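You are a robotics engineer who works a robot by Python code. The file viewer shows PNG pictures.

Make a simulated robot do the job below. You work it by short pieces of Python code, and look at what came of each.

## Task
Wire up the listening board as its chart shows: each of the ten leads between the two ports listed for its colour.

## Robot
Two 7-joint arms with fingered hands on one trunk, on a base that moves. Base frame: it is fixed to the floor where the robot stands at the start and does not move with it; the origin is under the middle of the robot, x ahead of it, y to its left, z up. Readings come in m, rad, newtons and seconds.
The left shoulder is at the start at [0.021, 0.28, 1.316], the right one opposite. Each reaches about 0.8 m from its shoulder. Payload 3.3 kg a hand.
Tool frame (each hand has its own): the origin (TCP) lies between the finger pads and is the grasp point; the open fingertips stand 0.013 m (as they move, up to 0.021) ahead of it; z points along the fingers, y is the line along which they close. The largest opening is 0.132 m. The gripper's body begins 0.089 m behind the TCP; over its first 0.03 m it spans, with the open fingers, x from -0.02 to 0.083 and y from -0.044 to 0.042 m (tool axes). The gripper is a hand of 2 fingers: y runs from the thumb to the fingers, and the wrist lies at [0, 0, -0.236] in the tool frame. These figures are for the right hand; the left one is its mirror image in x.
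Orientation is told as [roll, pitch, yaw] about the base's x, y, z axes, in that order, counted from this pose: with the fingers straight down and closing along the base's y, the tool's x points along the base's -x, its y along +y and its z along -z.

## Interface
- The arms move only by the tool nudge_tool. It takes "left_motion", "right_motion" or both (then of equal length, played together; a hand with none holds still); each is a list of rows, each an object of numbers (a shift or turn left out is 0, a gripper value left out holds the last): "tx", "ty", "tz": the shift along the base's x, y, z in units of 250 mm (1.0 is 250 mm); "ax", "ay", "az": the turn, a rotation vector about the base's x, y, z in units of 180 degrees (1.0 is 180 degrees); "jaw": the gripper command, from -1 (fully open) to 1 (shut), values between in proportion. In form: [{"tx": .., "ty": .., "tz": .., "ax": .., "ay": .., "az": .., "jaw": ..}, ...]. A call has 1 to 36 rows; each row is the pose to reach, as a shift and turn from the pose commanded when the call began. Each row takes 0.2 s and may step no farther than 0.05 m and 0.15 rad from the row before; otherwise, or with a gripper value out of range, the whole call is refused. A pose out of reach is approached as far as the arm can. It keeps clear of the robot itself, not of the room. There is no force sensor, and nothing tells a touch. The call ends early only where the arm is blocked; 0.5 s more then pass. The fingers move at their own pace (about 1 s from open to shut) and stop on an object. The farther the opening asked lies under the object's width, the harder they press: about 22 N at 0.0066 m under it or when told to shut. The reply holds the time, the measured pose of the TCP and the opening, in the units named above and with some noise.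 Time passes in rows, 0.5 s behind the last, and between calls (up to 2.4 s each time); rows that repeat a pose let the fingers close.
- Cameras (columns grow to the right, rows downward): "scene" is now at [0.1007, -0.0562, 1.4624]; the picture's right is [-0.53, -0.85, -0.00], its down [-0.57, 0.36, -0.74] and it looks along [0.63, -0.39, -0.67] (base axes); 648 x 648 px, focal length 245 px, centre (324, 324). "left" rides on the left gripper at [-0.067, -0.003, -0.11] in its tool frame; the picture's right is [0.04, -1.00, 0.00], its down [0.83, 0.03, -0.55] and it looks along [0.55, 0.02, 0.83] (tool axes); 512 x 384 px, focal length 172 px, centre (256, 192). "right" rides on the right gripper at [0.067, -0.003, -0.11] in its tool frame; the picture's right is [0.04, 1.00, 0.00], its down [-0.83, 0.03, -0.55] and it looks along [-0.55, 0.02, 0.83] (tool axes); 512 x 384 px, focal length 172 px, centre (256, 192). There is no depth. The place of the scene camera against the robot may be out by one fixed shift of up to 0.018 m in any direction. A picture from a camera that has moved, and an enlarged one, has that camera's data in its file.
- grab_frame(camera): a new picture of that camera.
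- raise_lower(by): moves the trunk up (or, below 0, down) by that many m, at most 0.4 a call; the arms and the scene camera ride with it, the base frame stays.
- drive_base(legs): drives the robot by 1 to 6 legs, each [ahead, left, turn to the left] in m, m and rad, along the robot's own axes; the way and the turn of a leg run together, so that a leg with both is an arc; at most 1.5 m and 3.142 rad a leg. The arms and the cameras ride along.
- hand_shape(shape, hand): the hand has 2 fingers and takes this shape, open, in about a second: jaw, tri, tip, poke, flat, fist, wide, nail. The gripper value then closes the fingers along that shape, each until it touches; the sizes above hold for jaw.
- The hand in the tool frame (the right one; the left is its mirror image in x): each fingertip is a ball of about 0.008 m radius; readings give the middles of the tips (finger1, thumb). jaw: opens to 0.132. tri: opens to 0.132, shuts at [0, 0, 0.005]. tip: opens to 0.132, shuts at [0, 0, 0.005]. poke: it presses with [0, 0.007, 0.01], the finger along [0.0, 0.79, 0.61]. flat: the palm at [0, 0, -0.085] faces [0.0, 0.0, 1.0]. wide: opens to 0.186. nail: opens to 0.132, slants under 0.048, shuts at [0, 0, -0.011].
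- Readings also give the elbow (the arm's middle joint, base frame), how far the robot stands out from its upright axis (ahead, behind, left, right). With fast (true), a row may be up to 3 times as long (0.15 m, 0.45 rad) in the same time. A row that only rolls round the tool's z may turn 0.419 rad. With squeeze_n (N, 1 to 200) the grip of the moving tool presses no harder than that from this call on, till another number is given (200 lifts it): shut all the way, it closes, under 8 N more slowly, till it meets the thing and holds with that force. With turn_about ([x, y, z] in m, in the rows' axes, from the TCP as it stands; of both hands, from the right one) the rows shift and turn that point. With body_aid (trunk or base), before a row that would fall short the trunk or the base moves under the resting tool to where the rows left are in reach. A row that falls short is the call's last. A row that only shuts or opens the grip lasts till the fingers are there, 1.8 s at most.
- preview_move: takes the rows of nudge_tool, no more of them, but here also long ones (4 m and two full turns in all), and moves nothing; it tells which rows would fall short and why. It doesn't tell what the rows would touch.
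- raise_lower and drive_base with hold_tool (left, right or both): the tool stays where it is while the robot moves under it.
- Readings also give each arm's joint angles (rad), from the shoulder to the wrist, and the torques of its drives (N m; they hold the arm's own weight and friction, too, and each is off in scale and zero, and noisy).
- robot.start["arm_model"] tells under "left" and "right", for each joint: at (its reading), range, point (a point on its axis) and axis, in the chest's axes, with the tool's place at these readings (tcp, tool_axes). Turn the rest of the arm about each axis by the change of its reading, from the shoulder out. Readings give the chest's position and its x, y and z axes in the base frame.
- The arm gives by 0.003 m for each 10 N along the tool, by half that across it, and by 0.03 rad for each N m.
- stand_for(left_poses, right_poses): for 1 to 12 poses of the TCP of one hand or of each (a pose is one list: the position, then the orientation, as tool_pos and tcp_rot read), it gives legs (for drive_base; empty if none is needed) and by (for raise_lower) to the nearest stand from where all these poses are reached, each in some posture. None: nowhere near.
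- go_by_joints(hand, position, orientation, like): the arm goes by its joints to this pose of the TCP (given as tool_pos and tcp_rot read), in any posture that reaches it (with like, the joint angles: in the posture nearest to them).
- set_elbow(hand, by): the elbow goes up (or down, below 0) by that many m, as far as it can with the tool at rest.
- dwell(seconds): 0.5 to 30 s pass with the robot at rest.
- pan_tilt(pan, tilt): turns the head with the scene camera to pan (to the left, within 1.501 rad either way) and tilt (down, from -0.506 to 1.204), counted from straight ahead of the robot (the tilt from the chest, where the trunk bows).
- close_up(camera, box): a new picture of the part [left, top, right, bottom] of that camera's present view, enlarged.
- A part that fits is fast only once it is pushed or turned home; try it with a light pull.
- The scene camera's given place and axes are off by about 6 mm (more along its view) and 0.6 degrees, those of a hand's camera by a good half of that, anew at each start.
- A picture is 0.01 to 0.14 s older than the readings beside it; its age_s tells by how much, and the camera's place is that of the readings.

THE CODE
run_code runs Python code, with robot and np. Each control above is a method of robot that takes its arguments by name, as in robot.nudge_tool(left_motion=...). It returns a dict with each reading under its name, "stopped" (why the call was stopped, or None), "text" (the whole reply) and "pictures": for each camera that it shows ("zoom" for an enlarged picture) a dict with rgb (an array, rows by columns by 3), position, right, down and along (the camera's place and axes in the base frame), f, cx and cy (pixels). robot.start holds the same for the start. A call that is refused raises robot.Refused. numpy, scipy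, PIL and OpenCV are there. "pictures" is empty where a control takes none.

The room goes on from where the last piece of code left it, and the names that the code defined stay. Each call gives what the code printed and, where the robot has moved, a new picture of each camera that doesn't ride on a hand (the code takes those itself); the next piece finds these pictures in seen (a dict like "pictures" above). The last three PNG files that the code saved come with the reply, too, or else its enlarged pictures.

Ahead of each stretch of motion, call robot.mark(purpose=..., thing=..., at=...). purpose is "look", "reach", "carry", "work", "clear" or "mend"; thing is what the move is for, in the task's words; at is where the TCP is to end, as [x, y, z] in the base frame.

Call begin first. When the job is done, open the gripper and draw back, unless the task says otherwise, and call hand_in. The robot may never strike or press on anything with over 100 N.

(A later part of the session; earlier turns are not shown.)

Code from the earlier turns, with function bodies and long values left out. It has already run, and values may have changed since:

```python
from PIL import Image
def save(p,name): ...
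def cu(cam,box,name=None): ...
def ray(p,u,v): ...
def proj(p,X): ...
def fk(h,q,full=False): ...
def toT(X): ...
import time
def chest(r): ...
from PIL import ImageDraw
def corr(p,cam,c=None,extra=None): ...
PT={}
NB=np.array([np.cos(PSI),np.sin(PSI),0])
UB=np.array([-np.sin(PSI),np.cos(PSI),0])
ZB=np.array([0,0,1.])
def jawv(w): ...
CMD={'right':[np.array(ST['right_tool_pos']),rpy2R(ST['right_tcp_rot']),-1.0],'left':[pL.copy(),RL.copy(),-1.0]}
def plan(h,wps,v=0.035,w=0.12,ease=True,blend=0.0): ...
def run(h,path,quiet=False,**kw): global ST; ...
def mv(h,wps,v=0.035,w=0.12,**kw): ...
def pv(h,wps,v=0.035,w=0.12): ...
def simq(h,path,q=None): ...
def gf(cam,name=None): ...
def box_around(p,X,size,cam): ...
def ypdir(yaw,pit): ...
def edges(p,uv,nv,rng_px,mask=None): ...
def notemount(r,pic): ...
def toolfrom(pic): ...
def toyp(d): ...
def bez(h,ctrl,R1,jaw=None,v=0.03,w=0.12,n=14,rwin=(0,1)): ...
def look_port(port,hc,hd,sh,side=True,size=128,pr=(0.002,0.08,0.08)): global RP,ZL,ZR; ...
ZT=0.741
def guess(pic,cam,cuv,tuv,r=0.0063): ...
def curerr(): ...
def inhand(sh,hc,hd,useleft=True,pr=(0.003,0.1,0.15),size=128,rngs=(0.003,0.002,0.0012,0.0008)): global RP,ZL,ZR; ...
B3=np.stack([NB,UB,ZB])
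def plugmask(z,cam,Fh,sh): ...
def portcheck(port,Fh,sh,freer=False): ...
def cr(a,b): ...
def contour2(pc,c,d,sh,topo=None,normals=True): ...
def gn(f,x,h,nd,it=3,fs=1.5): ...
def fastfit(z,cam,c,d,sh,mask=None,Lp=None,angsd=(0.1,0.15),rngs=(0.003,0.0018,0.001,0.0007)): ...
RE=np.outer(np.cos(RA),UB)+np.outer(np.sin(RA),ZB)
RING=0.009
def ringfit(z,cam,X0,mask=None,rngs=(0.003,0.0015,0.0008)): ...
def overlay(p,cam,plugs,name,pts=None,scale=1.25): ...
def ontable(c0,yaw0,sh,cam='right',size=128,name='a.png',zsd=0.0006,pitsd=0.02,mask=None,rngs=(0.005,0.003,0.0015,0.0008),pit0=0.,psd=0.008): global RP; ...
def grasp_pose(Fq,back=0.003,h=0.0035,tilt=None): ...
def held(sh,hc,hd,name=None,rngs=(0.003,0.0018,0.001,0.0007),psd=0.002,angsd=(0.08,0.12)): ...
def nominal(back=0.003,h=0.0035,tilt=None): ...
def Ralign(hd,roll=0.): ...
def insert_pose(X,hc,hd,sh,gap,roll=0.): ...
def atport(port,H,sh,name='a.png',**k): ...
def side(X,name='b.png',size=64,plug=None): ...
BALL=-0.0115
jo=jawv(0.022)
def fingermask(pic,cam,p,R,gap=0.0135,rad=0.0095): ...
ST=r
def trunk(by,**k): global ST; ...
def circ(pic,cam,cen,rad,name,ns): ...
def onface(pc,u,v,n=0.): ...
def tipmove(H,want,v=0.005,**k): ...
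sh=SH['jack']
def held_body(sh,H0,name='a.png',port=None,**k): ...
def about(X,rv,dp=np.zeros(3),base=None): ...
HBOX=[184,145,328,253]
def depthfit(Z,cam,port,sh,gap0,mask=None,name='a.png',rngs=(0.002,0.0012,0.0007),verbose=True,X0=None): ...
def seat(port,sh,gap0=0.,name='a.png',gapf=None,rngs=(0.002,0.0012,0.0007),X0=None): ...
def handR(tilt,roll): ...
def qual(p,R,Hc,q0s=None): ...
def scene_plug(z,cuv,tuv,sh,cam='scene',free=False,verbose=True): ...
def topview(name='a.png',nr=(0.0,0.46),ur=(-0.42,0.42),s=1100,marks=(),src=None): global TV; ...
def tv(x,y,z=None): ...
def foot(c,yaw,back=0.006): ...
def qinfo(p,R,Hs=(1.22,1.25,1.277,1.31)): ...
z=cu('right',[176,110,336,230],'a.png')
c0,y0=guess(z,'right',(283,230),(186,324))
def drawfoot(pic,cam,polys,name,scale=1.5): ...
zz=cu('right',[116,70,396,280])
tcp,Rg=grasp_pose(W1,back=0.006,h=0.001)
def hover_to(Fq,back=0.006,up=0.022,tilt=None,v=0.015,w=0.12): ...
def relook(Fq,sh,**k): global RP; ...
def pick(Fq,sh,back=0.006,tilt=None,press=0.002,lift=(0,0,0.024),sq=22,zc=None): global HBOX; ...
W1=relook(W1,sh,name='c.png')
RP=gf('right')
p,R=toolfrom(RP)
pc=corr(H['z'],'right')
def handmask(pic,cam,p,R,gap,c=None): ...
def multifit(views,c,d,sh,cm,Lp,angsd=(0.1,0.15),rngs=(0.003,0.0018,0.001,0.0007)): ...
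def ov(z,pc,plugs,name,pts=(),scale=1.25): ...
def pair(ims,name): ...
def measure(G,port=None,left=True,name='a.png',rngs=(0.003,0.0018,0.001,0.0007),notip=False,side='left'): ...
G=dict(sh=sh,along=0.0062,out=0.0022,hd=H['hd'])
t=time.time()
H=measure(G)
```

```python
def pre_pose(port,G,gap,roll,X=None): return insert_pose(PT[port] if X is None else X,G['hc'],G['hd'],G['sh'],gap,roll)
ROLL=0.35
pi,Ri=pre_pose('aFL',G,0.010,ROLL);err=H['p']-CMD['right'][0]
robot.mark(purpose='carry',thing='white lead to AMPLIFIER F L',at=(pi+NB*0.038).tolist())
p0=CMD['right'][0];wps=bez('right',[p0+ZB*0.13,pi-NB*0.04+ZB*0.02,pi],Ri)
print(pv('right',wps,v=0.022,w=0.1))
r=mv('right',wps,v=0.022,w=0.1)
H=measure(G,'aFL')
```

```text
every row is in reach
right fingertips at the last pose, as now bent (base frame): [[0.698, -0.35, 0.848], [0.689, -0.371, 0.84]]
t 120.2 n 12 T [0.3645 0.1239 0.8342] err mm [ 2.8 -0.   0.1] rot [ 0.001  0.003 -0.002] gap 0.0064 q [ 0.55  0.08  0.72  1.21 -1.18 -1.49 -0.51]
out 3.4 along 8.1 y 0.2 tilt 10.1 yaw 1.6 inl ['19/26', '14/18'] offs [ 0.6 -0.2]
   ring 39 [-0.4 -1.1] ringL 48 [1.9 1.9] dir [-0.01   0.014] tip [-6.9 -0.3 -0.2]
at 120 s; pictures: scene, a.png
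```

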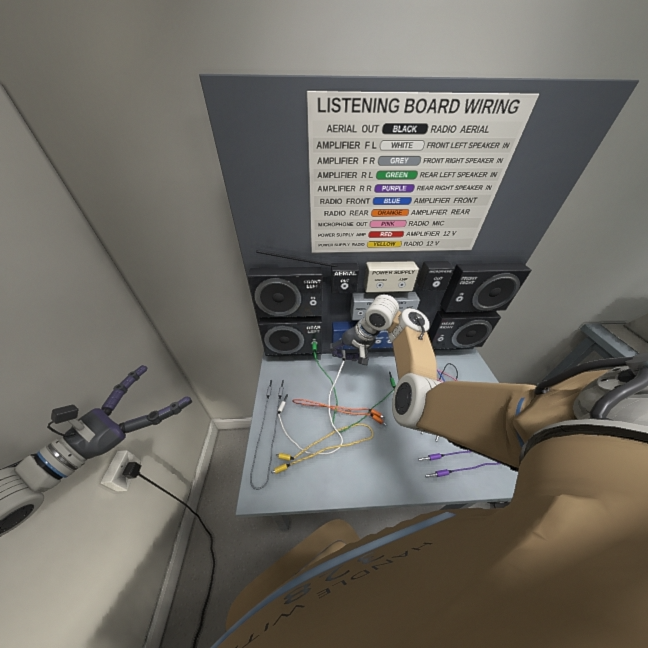

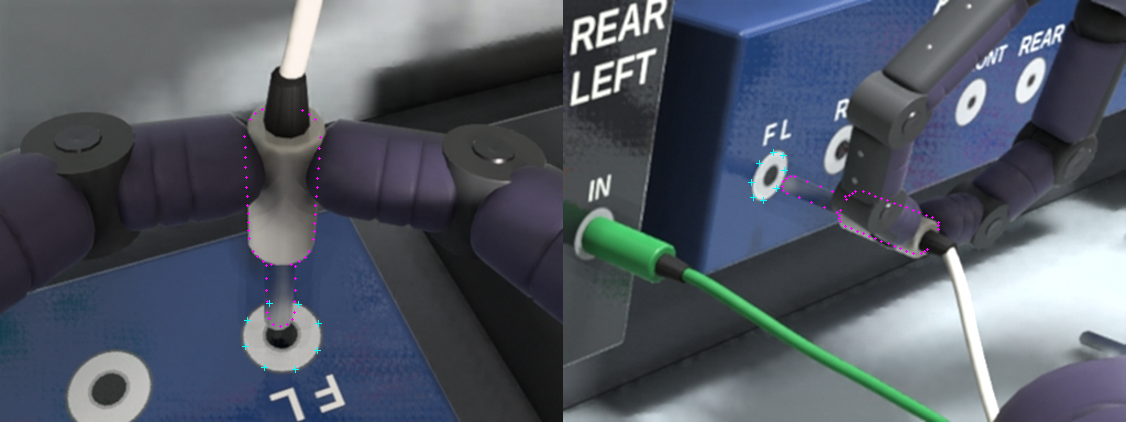

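```python
def push_in(H,G,depth,step=0.004,first=0.002):
    """level the plug about its tip, centre it, and push the tip to this depth"""
    sh=G['sh'];off=H['p']-CMD['right'][0];tip=H['c']+H['d']*(sh[1]/2+sh[3]);e=H['e']
    a,Ra=about(tip-off,cr(H['d'],NB),B3.T@np.array([0,-e[1],-e[2]]))
    L=depth-e[0];s0=min(max(-e[0]-0.003,0),0.003);n=int(np.ceil((L-s0)/step));S=[s0]+list(s0+(L-s0)*np.arange(1,n+1)/n)
    if abs(e[1])+abs(e[2])>0.002:S=[s0*0.5]+S
    r=run('right',[(a+NB*s,Ra,1.0) for s in S]);print('torques',r['right_joint torques']);return r
def inport(G,port,gap0,name='a.png',rngs=(0.004,0.0025,0.0012,0.0007),gapf=None,left=True):
    """depth of the plug in its port, from the hand picture (and the side picture)"""
    sh=G['sh'];Z=cu('right',HBOX);p,R=toolfrom(Z);gp_=gapf or sh[0]+0.0065
    D_=depthfit(Z,'right',port,sh,gap0,handmask(Z,'right',p,R,gp_),None,rngs);D_.update(p=p,R=R,z=Z)
    shb=[sh[0],sh[1],sh[2],1e-4];ims=[ov(Z,corr(Z,'right'),[(D_['c'],NB,shb)],None,[D_['X']+RING*e for e in RE[::6]],1.1)]
    hc=R.T@(D_['c']-p);hd=R.T@NB;dn=np.array([hd[2],0,-hd[0]]);o=hc-np.array([0,0,BALL]);D_.update(out=o@dn,along=o@hd,y=o[1],tilt=np.arctan2(hd[2],-hd[0]))
    print('   in hand: out %.1f along %.1f y %.1f tilt %.1f'%(o@dn*1000,o@hd*1000,o[1]*1000,np.degrees(D_['tilt'])))
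    if left:
        Zl=cu('left',box_around(corr(gf('left'),'left'),D_['c'],64,'left'));print('   side:',end=' ')
        DL=depthfit(Zl,'left',port,sh,D_['gap'],handmask(Zl,'left',p,R,gp_),None,(0.003,0.002,0.001));D_['gapL']=DL['gap']
        ims.append(ov(Zl,corr(Zl,'left'),[(DL['c'],NB,shb)],None,[DL['X']+RING*e for e in RE[::6]],1.1))
    if name:pair(ims,name)
    return D_
robot.mark(purpose='work',thing='white plug into AMPLIFIER F L',at=(CMD['right'][0]+NB*0.035).tolist())
r=push_in(H,G,0.016)
D_=inport(G,'aFL',0.0284-0.014)
zl=cu('left',[290,20,450,140],'b.png')
```

```text
t 122.2 n 6 T [0.3833 0.1222 0.835 ] err mm [-1.4  0.2  0. ] rot [-0.003  0.003  0.   ] gap 0.0062 q [ 0.61  0.16  0.64  1.07 -1.08 -1.43 -0.55]
torques [12.07, 5.2, -0.37, 5.61, 0.24, 0.45, 0.12]
aFL gap 15.1 mm port off [-0.1  0.5] inl body 14/21 ring 36/36
   in hand: out 2.9 along 6.3 y 0.5 tilt 10.2
   side: aFL gap 15.0 mm port off [2.1 1.9] inl body 7/10 ring 27/27
at 123 s; pictures: scene, a.png, b.png
```

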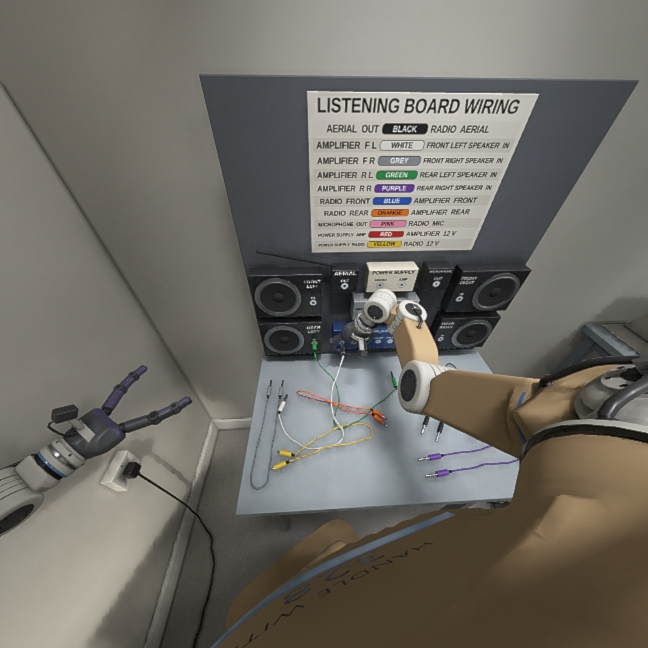

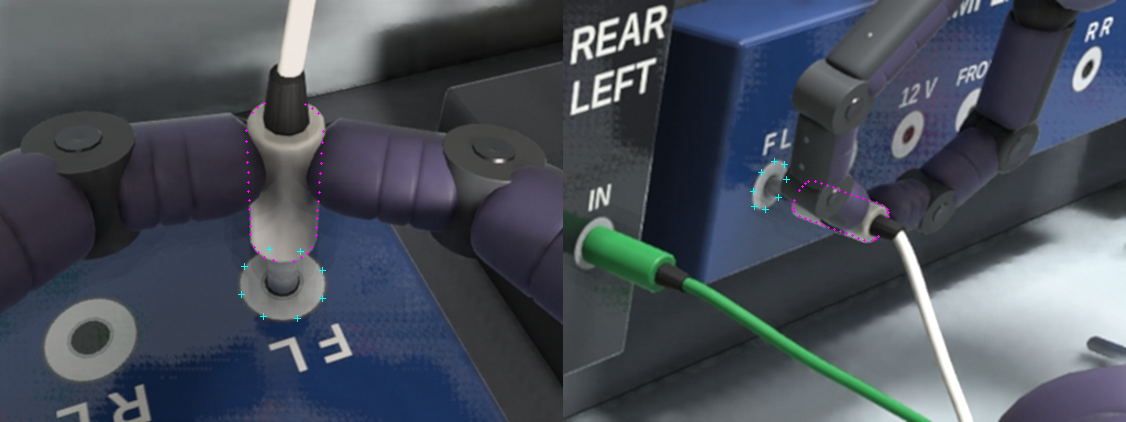

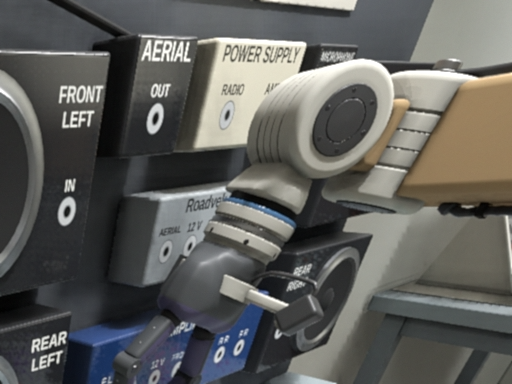

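```python
def wristroom(q=None,dn=0.):
    c,Rc=chest(ST);q=np.array(ST['right_joint angles']) if q is None else q;pp,RR,P,Ax=fk('right',q,True);out=[]
    for i,rad,hl in((5,0.038,0.042),(4,0.038,0.05)):
        X=c+Rc@P[i];a=(Rc@Ax[i])@NB;out.append((PT['aFRONT']-X)@NB-(abs(a)*hl+np.sqrt(1-a*a)*rad)-dn)
    return np.round(np.array(out)*1000)
print('wrist room at home',wristroom(dn=D_['gap']))
def push_home(D_,extra=0.0025,step=0.004):
    p0,R0_,_=CMD['right'];L=D_['gap']+extra;n=max(1,int(np.ceil(L/step)));S=list(L*np.arange(1,n+1)/n)
    r=run('right',[(p0+NB*s,R0_,1.0) for s in S]);print('torques',r['right_joint torques']);return r
r=push_home(D_)
D_=inport(G,'aFL',0.0,rngs=(0.003,0.002,0.001,0.0007))
zl=cu('left',[290,20,450,140],'b.png')
```

```text
wrist room at home [ 9. 62.]
t 125.2 n 5 T [0.399  0.1224 0.8331] err mm [-2.9  1.3 -1.9] rot [-0.005  0.004  0.001] gap 0.0066 q [ 0.64  0.21  0.56  0.96 -0.99 -1.36 -0.6 ]
torques [15.2, 6.6, 0.77, 7.39, 1.19, 1.86, 0.14]
aFL gap 1.7 mm port off [-0.2  1.5] inl body 17/22 ring 33/34
   in hand: out 2.2 along 5.3 y 0.9 tilt 10.1
   side: aFL gap 1.5 mm port off [0.8 1. ] inl body 9/12 ring 3/5
at 125 s; pictures: scene, a.png, b.png
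```

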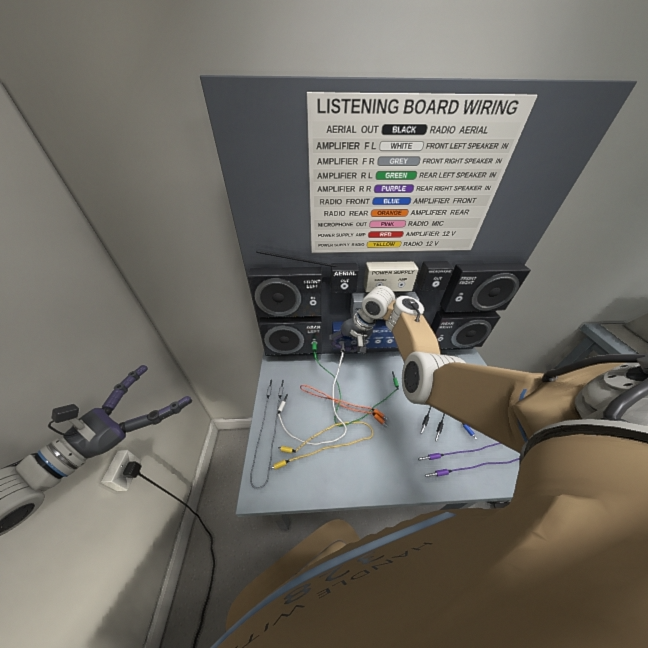

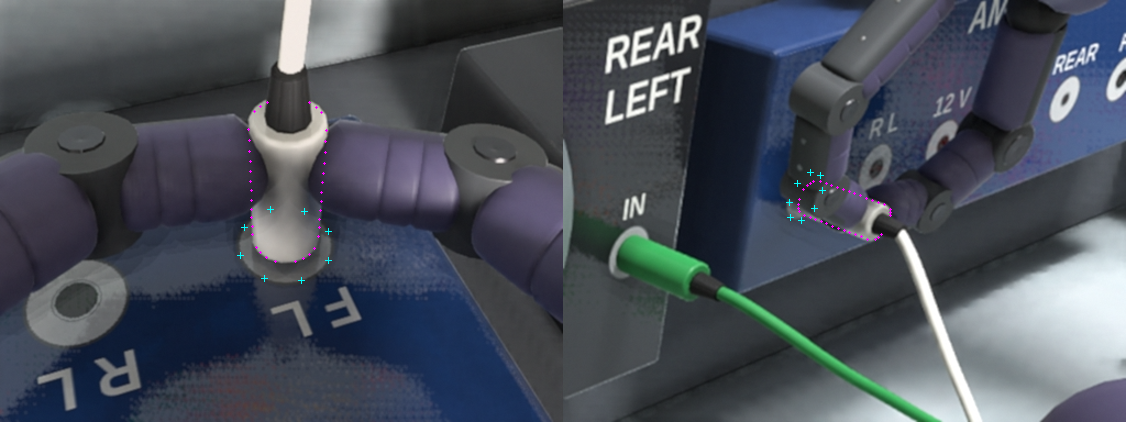

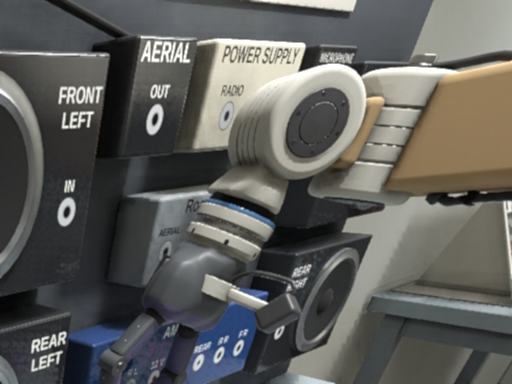

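```python
p0,R0_,_=CMD['right']
r=run('right',[(p0+NB*0.0015+ZB*0.0005,R0_,1.0),(p0+NB*0.003+ZB*0.001,R0_,1.0)]);print(r['right_joint torques'])
D_=inport(G,'aFL',0.0,rngs=(0.003,0.002,0.001,0.0007))
```

```text
t 125.9 n 2 T [0.4016 0.1228 0.8336] err mm [-3.2  1.8 -2.4] rot [-0.004  0.005  0.003] gap 0.0065 q [ 0.65  0.22  0.55  0.95 -0.97 -1.35 -0.61]
[16.31, 7.56, 0.91, 7.97, 1.21, 1.9, 0.14]
aFL gap -0.4 mm port off [ 0.7 -0.4] inl body 14/22 ring 32/32
   in hand: out 2.7 along 5.9 y 0.8 tilt 10.1
   side: aFL gap -0.5 mm port off [0.7 0.4] inl body 8/12 ring 0/0
at 126 s; pictures: scene, a.png
```

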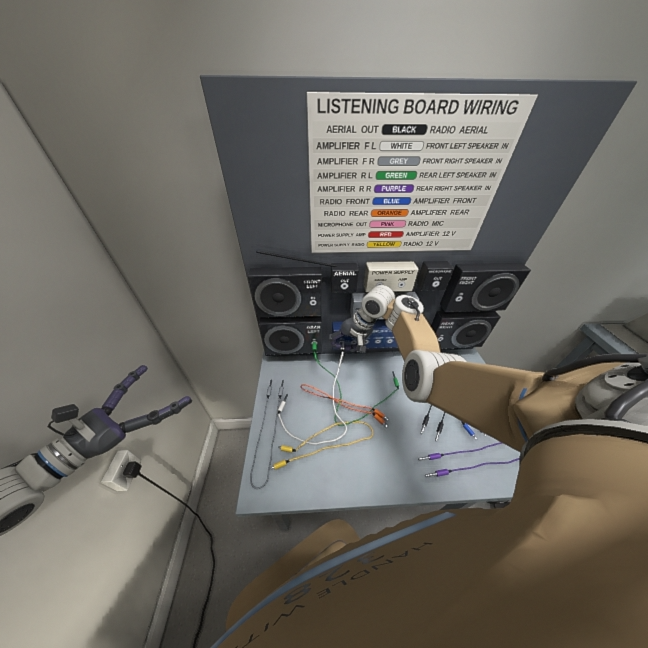

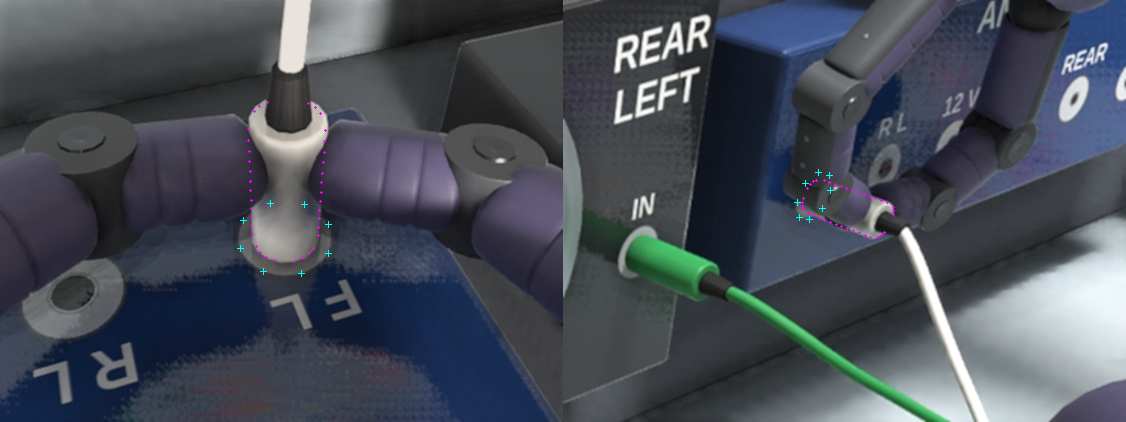

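```python
def release(G,port,w=None,back=0.03):
    sh=G['sh'];jr=jawv(w or 2*sh[0]+0.0085);p0,R0_,_=CMD['right'];p1=p0-NB*0.0042
    a=p1-R0_[:,2]*0.028-NB*0.014;b=a-NB*back-R0_[:,2]*0.01
    robot.mark(purpose='clear',thing='plug in '+port,at=b.tolist())
    r=run('right',[(p1,R0_,1.0),(p1,R0_,jr),(p1,R0_,jr),(p1-R0_[:,2]*0.006-NB*0.002,R0_,jr),(p1-R0_[:,2]*0.016-NB*0.006,R0_,jr),(a,R0_,jr),((a+b)/2,R0_,jr),(b,R0_,jr)])
    return check(port,sh)
def check(port,sh,name='b.png',cam='right',size=110):
    global RP
    base=gf(cam)
    if cam=='right':RP=base;notemount(ST,RP)
    Z=cu(cam,box_around(corr(base,cam),PT[port]-NB*0.012,size,cam));m=None
    if cam=='right':p,R=toolfrom(Z);m=handmask(Z,'right',p,R,0.018)
    return depthfit(Z,cam,port,sh,0.0,m,name,(0.003,0.002,0.001))
release(G,'aFL')
topview(nr=(0.0,0.44),ur=(-0.2,0.42),s=1400);
```

```text
t 128.7 n 8 T [0.3511 0.1108 0.8728] err mm [1.1 0.3 1.6] rot [-0.001 -0.004 -0.002] gap 0.021 q [ 0.7  -0.1   1.09  1.38 -1.3  -1.83 -0.69]
aFL gap -0.3 mm port off [ 0.4 -1.2] inl body 26/38 ring 34/34
at 129 s; pictures: scene, b.png, a.png
```

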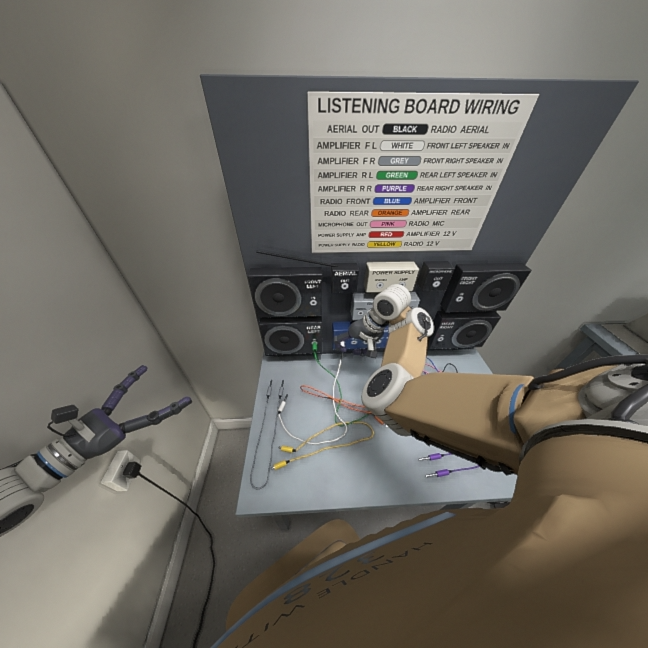

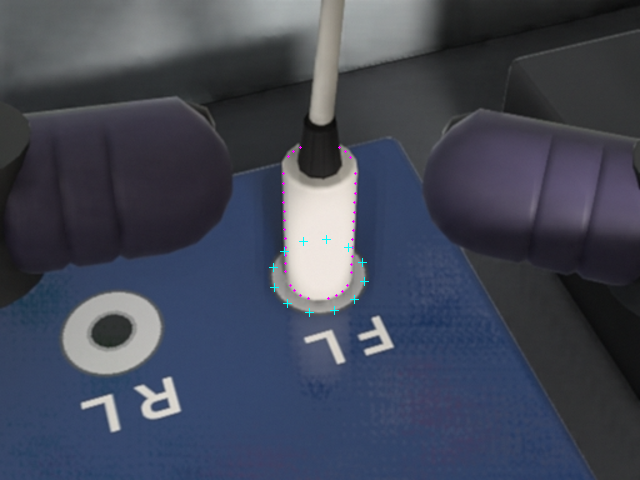

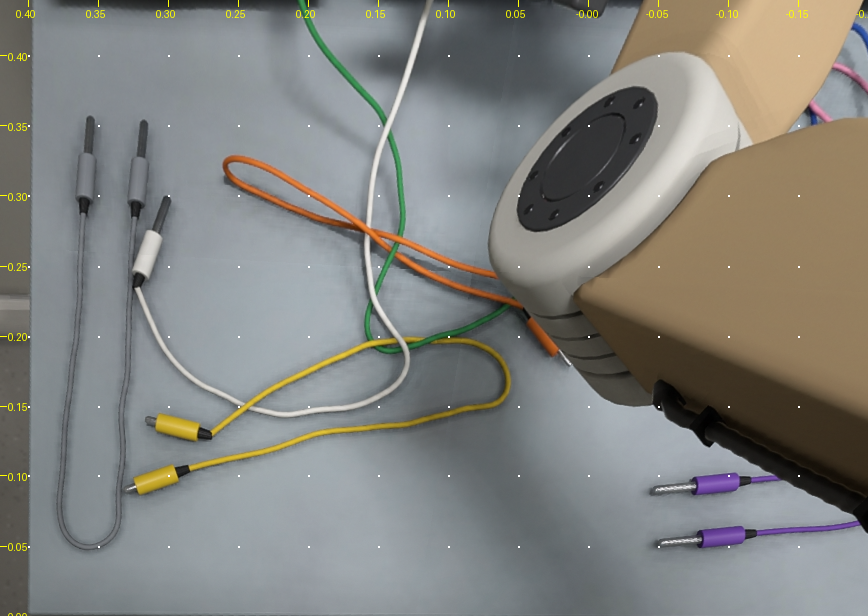

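```python
save(RP,'a.png');zl=cu('left',[300,110,500,260],'b.png');print(ST['right_elbow'],toT(ST['right_elbow']))
```

```text
[0.4206, -0.2956, 1.0616] [0.0827 0.0751 1.0616]
at 129 s; pictures: a.png, b.png
```

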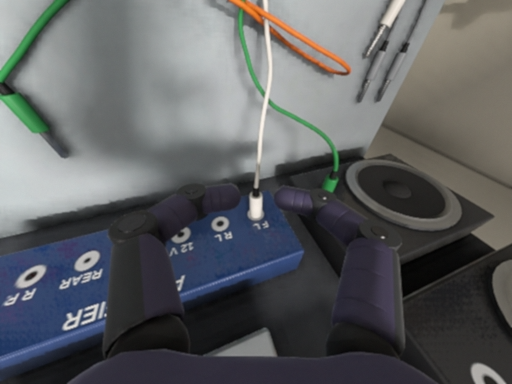

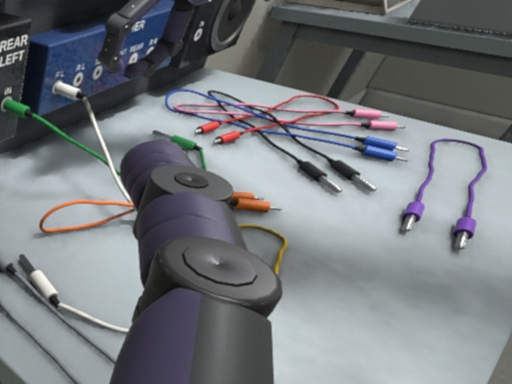

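```python
c0,y0=guess(RP,'right',(25,113),(65,156));GN1=ontable(c0,y0,sh)
drawfoot(zl,'left',[foot(GN1['c'],GN1['yaw'])],'b.png')
tcp,Rg=grasp_pose(GN1,back=0.006,h=0.001);hov=tcp-Rg[:,2]*0.022
wps=bez('right',[CMD['right'][0]-UB*0.06-NB*0.01,hov+ZB*0.07,hov],Rg,jaw=jo)
print(pv('right',wps));print(np.round(simq('right',plan('right',wps))[-1][0],2));qinfo(tcp,Rg,(1.277,))
print(toT(PT['red0']),toT(PT['red1']))
```

```text
plug T [ 0.3211 -0.0525  0.7483] yaw-board 0.023 pit 0.043 inl 48 49 53
every row is in reach
right fingertips at the last pose, as now bent (base frame): [[0.59, -0.483, 0.77], [0.576, -0.518, 0.771]]
[ 0.18  0.19  0.65  1.4  -0.68 -1.43 -1.07]
1.277 [ 0.48  0.94 -0.8   1.2  -0.94 -0.5   0.32] 0.52
[ 0.3233 -0.1229  0.7475] [ 0.2917 -0.1132  0.7474]
at 129 s; pictures: scene, a.png, b.png
```

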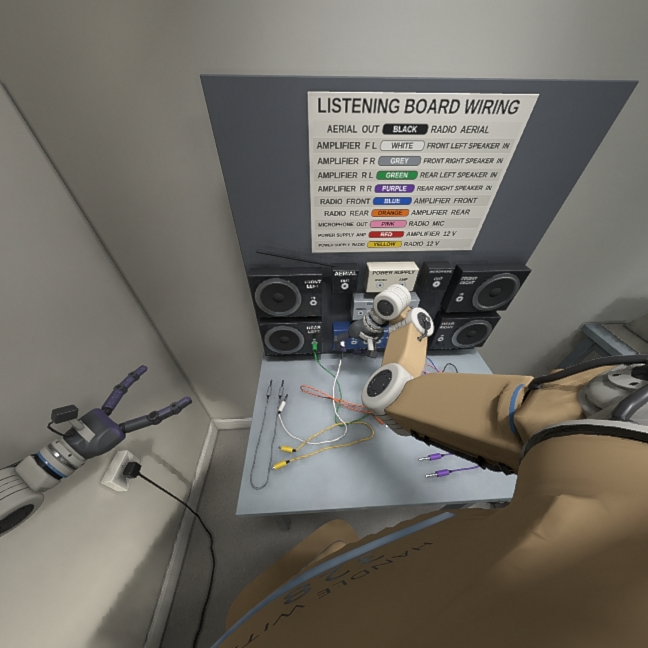

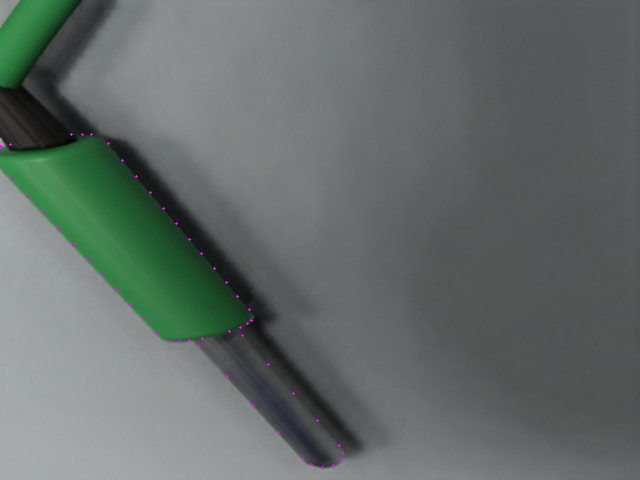

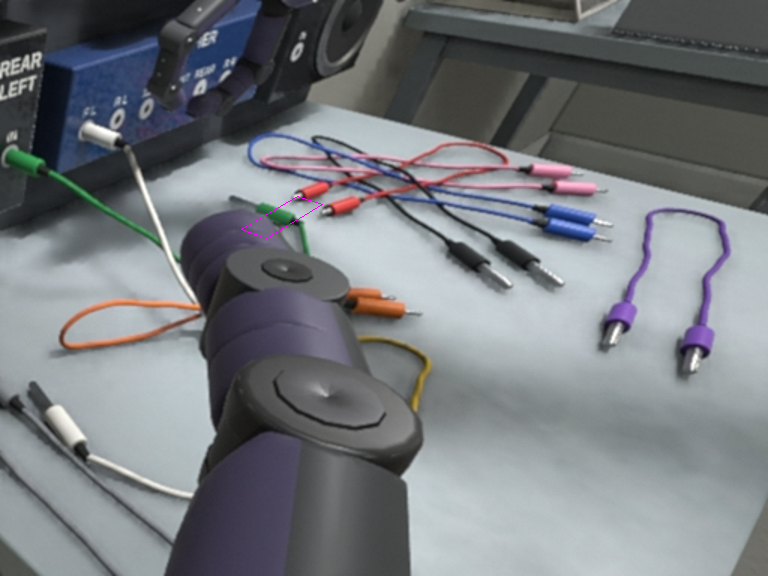

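```python
jo=jawv(0.020)
robot.mark(purpose='reach',thing='green lead, second plug',at=tcp.tolist())
r=mv('right',bez('right',[CMD['right'][0]-UB*0.06-NB*0.01,hov+ZB*0.07,hov],Rg,jaw=jo),v=0.028)
GN1=relook(GN1,sh);drawfoot(RP,'right',[foot(GN1['c'],GN1['yaw'])],'b.png')
```

```text
t 131.4 n 9 T [ 0.3126 -0.0511  0.7599] err mm [0.2 1.6 0.3] rot [0.002 0.002 0.004] gap 0.0206 q [ 0.19  0.27  0.62  1.36 -0.97 -1.39 -0.77]
plug T [ 0.3216 -0.0537  0.7495] yaw-board -0.006 pit -0.001 inl 47 52 53
at 131 s; pictures: scene, a.png, b.png
```

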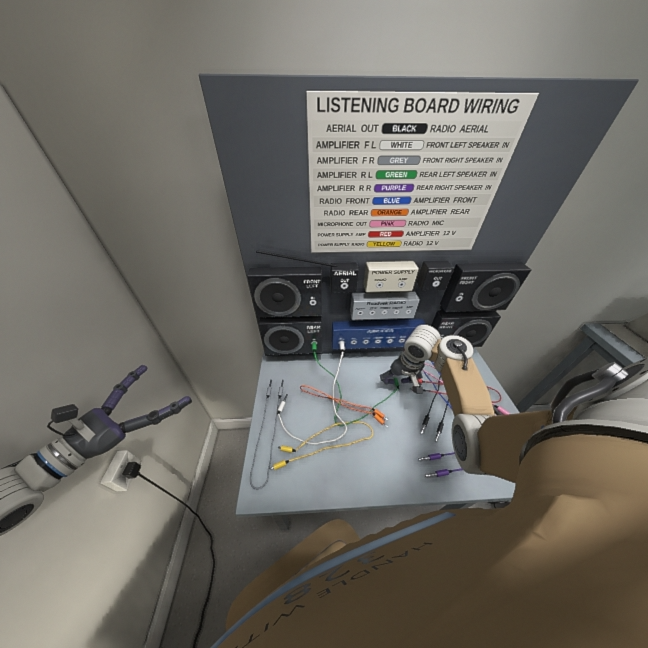

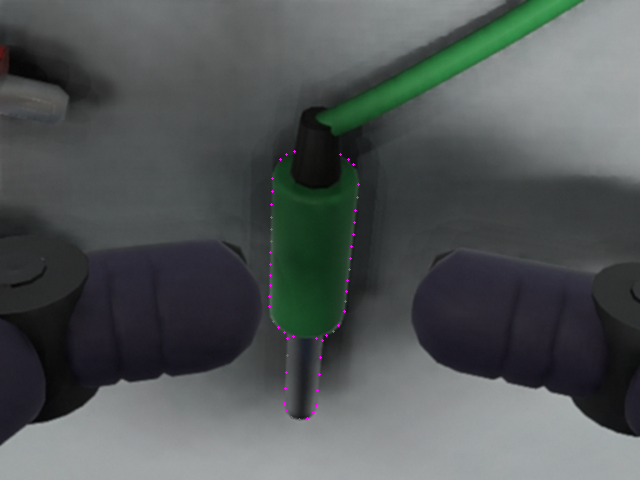

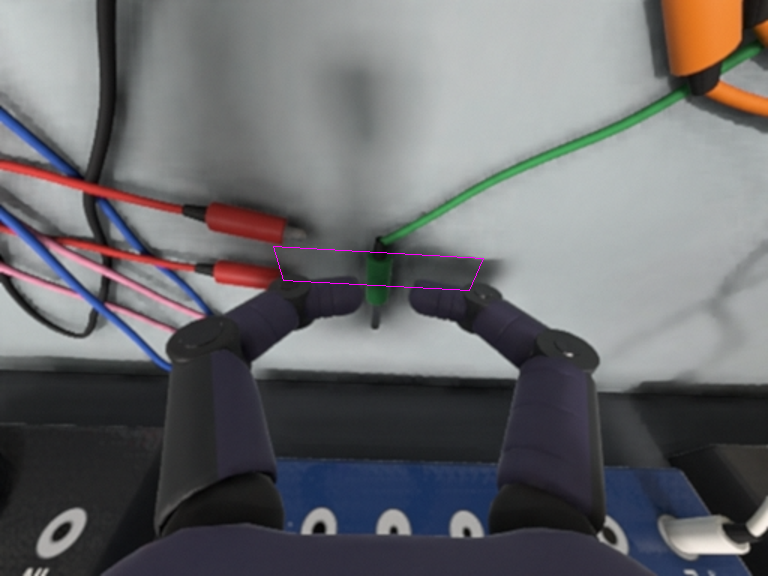

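```python
def pick(Fq,sh,back=0.006,tilt=None,press=0.003,lift=(0,0,0.024),sq=22,zc=None,dy=0.,out0=None):
    global HBOX
    Fq=dict(Fq);c=Fq['c'].copy();c[2]=min(c[2],ZT+sh[0]+0.0008) if zc is None else zc;Fq['c']=c
    hh=0.0078-sh[0]
    tcp,Rg=grasp_pose(Fq,back=back,h=hh,tilt=tilt);err=toolfrom(RP)[0]-CMD['right'][0];pd=tcp-err-ZB*press+Rg[:,1]*dy;j=CMD['right'][2]
    path=plan('right',[(pd-Rg[:,2]*0.008,Rg,j,0.010),(pd,Rg,j,0.0045)]);path+=[(pd,Rg,1.0),(pd,Rg,1.0),(pd,Rg,1.0)]
    r=run('right',path,squeeze_n=sq)
    HBOX=[184,155,328,263];Z=cu('right',HBOX);save(Z,'c.png')
    L=np.array(lift,float)
    r=run('right',[(pd+ZB*0.005,Rg,1.0),(pd+ZB*0.012+(L-ZB*L[2])*0.25,Rg,1.0),(pd+L*0.75,Rg,1.0),(pd+L,Rg,1.0)])
    G=dict(sh=sh,along=back+0.0005,out=0.0025 if out0 is None else out0,hd=nominal(tilt=tilt)[1],sa=0.001,so=0.0007)
    return G
G=pick(GN1,sh,dy=0.001);H=measure(G,left=False,name='b.png')
```

```text
t 133.8 n 8 T [ 0.3172 -0.0532  0.7351] err mm [1.8 0.7 0.8] rot [0.002 0.002 0.002] gap 0.0107 q [ 0.16  0.33  0.49  1.26 -0.82 -1.27 -0.77]
t 135.1 n 4 T [ 0.3162 -0.054   0.7584] err mm [0.5 0.4 0.1] rot [0.002 0.002 0.002] gap 0.0085 q [ 0.19  0.28  0.61  1.34 -0.95 -1.38 -0.75]
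out 2.4 along 7.4 y -0.1 tilt 10.2 yaw 1.6 inl ['37/37'] offs []
at 135 s; pictures: scene, c.png, b.png
```

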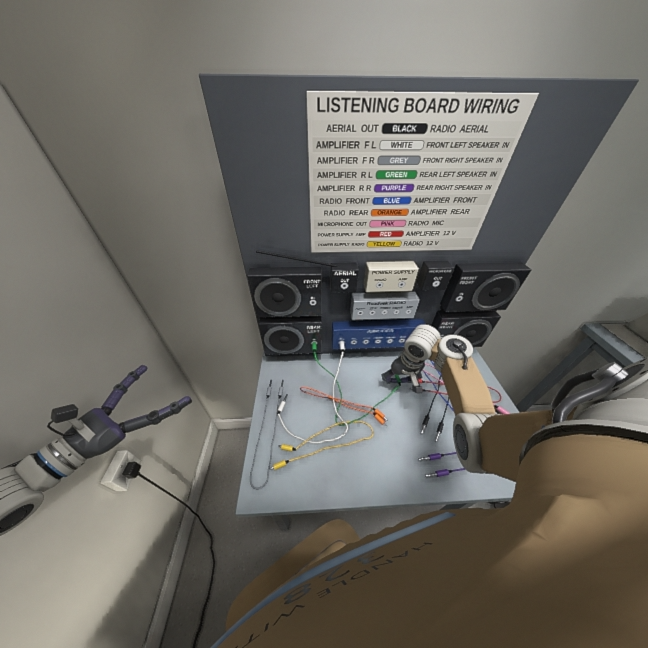

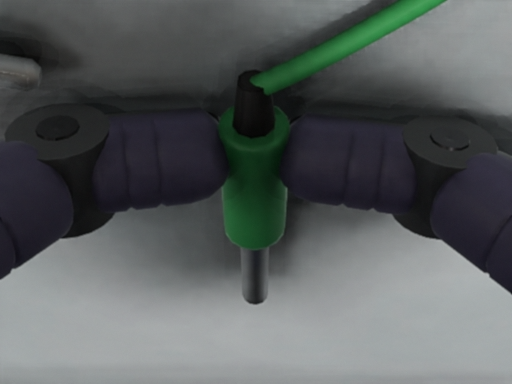

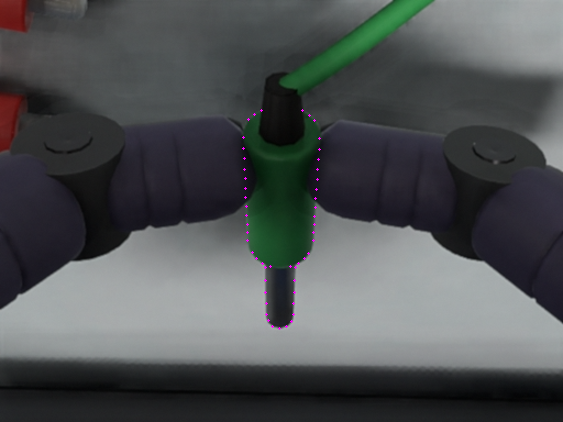

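```python
def carry(G,H,port,roll,ctrl,thing,gap=0.009,v=0.024,w=0.11,rwin=(0,1),go=True,**k):
    pi,Ri=pre_pose(port,G,gap,roll);p0=CMD['right'][0]
    wps=bez('right',[f(p0,pi) for f in ctrl]+[pi],Ri,rwin=rwin)
    home=pi+NB*(gap+G['sh'][3]);txt=pv('right',wps+[(home,Ri)],v=v,w=w).split('\n')[0];print(txt)
    if not go or 'every row' not in txt:return None
    robot.mark(purpose='carry',thing=thing,at=home.tolist())
    r=mv('right',wps,v=v,w=w);print('wrist room at home',wristroom(dn=gap+G['sh'][3]))
    G['along'],G['out']=H['along'],H['out'];G['sa'],G['so']=0.0008,0.0006
    return measure(G,port,**k)
H=carry(G,H,'aRL',0.55,[lambda p,q:p+ZB*0.07,lambda p,q:q-NB*0.025-UB*0.02],'green lead to AMPLIFIER R L')
```

```text
every row is in reach
t 137.9 n 9 T [0.361  0.0863 0.8347] err mm [ 0.1  1.  -0.6] rot [-0.001  0.001  0.001] gap 0.0082 q [ 0.66  0.    1.26  1.19 -1.12 -1.65 -1.  ]
wrist room at home [11. 75.]
out 2.9 along 7.9 y -0.3 tilt 10.3 yaw 1.7 inl ['26/35', '32/38'] offs [ 0.3 -0.5]
   ring 39 [-0.5  0.4] ringL 46 [1.6 2.2] dir [0.003 0.001] tip [-8.9  1.7 -1. ]
at 138 s; pictures: scene, a.png
```

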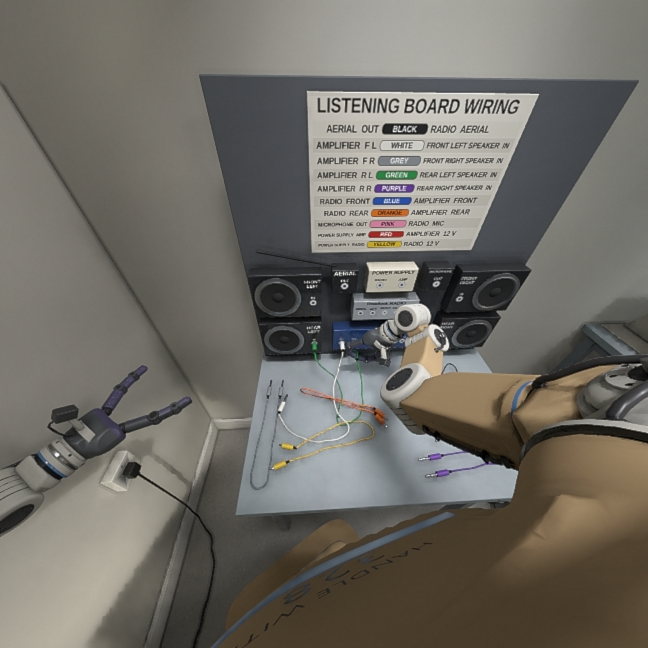

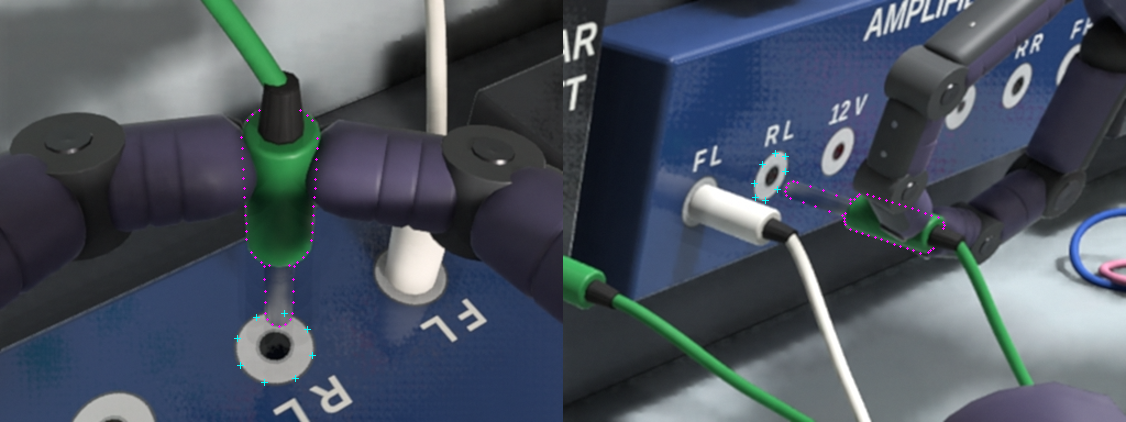

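```python
def approach(H,G,port,gap=0.0035,**k):
    sh=G['sh'];off=H['p']-CMD['right'][0];tip=H['c']+H['d']*(sh[1]/2+sh[3]);e=H['e']
    a,Ra=about(tip-off,cr(H['d'],NB),B3.T@np.array([-gap-e[0],-e[1],-e[2]]))
    r=mv('right',[(a,Ra)],v=0.004,w=0.04)
    return measure(G,port,**k)
def insert(H,G,port,thing,first=None,extra=0.005):
    sh=G['sh'];robot.mark(purpose='work',thing=thing,at=(CMD['right'][0]+NB*(sh[3]-H['e'][0])).tolist())
    d1=first or min(0.014,sh[3]*0.75)
    push_in(H,G,d1);D_=inport(G,port,sh[3]-d1+0.0025)
    return D_
H=approach(H,G,'aRL')
if np.hypot(*H['e'][1:])<0.0015:
    D_=insert(H,G,'aRL','green plug into AMPLIFIER R L')
    if D_['gap']<0.0195 and D_['along']>0.004:
        push_home(D_,extra=0.005);D_=inport(G,'aRL',0.0,name='b.png',rngs=(0.003,0.002,0.001,0.0007))
```

```text
t 138.8 n 2 T [0.3655 0.0832 0.835 ] err mm [-1.2 -0.1 -1.4] rot [-0.002 -0.     0.004] gap 0.0082 q [ 0.66  0.03  1.25  1.16 -1.1  -1.63 -1.  ]
out 3.4 along 8.7 y -0.2 tilt 10.5 yaw 1.8 inl ['21/30', '32/37'] offs [ 0.5 -0.4]
   ring 39 [ 0.4 -1.1] ringL 44 [1.7 2.2] dir [ 0.007 -0.001] tip [-4.3 -1.3 -0.6]
t 140.4 n 6 T [0.3838 0.0862 0.8361] err mm [-0.6  1.3 -0.9] rot [-0.004  0.002  0.004] gap 0.0083 q [ 0.66  0.09  1.14  1.07 -1.02 -1.55 -0.99]
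torques [11.3, 4.92, -2.33, 4.72, -0.22, 0.8, 0.07]
aRL gap 14.4 mm port off [-1.3  0.4] inl body 11/20 ring 25/35
   in hand: out 2.4 along 7.1 y -0.6 tilt 10.4
   side: aRL gap 15.1 mm port off [1.7 2.1] inl body 21/23 ring 43/43
t 141.8 n 5 T [0.3997 0.084  0.836 ] err mm [-4.7  0.7 -1. ] rot [-0.001  0.003  0.005] gap 0.0072 q [ 0.67  0.17  1.04  0.94 -0.92 -1.47 -1.02]
torques [15.31, 7.5, -1.84, 6.11, 0.26, 2.51, 0.08]
aRL gap -0.3 mm port off [-1.7 -0.3] inl body 12/20 ring 33/33
   in hand: out 2.7 along 6.9 y 0.0 tilt 10.2
   side: aRL gap -0.2 mm port off [1.2 0.7] inl body 17/23 ring 5/12
at 142 s; pictures: scene, a.png, b.png
```

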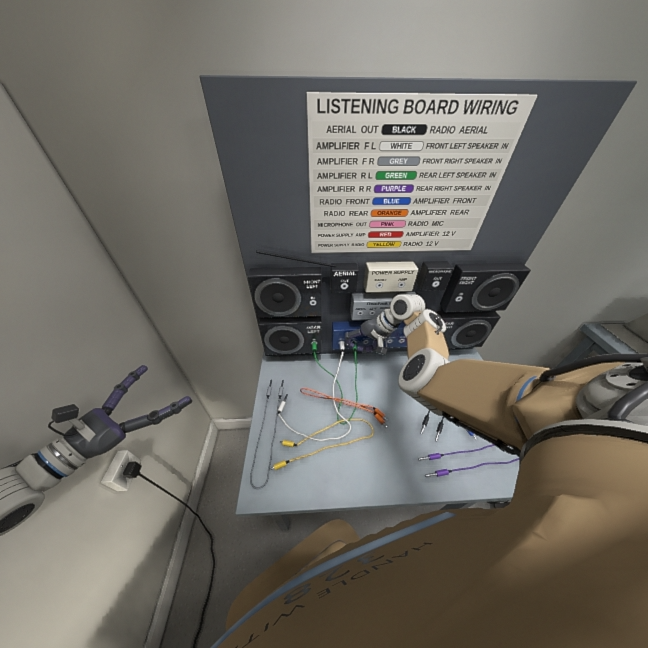

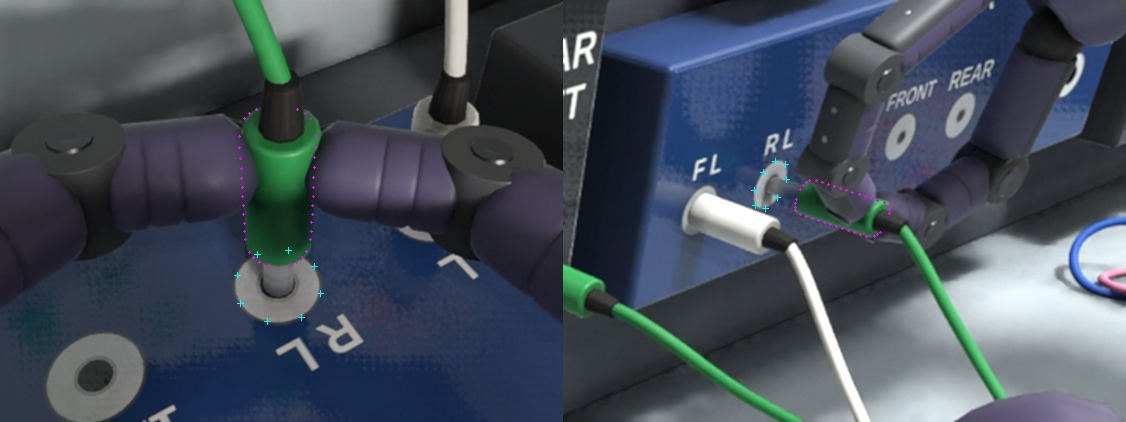

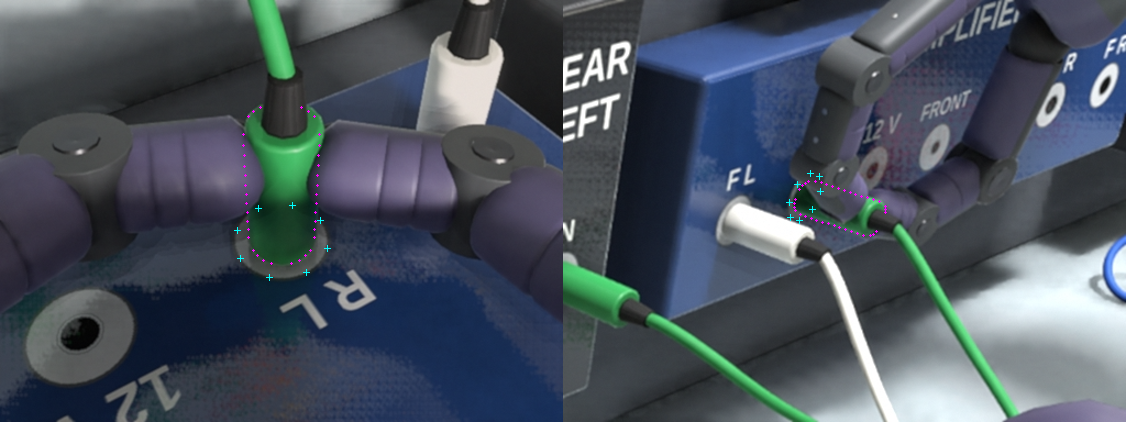

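```python
release(G,'aRL')
topview(nr=(0.0,0.44),ur=(-0.42,0.42),s=1200);save(RP,'c.png')
```

```text
t 144.6 n 8 T [0.3478 0.0662 0.8687] err mm [-1.1  0.5 -0.3] rot [-0.001 -0.005  0.002] gap 0.0213 q [ 0.82 -0.08  1.53  1.4  -1.17 -1.92 -1.15]
aRL gap -0.3 mm port off [-2.3 -0. ] inl body 22/38 ring 28/35
at 145 s; pictures: scene, b.png, a.png, c.png
```

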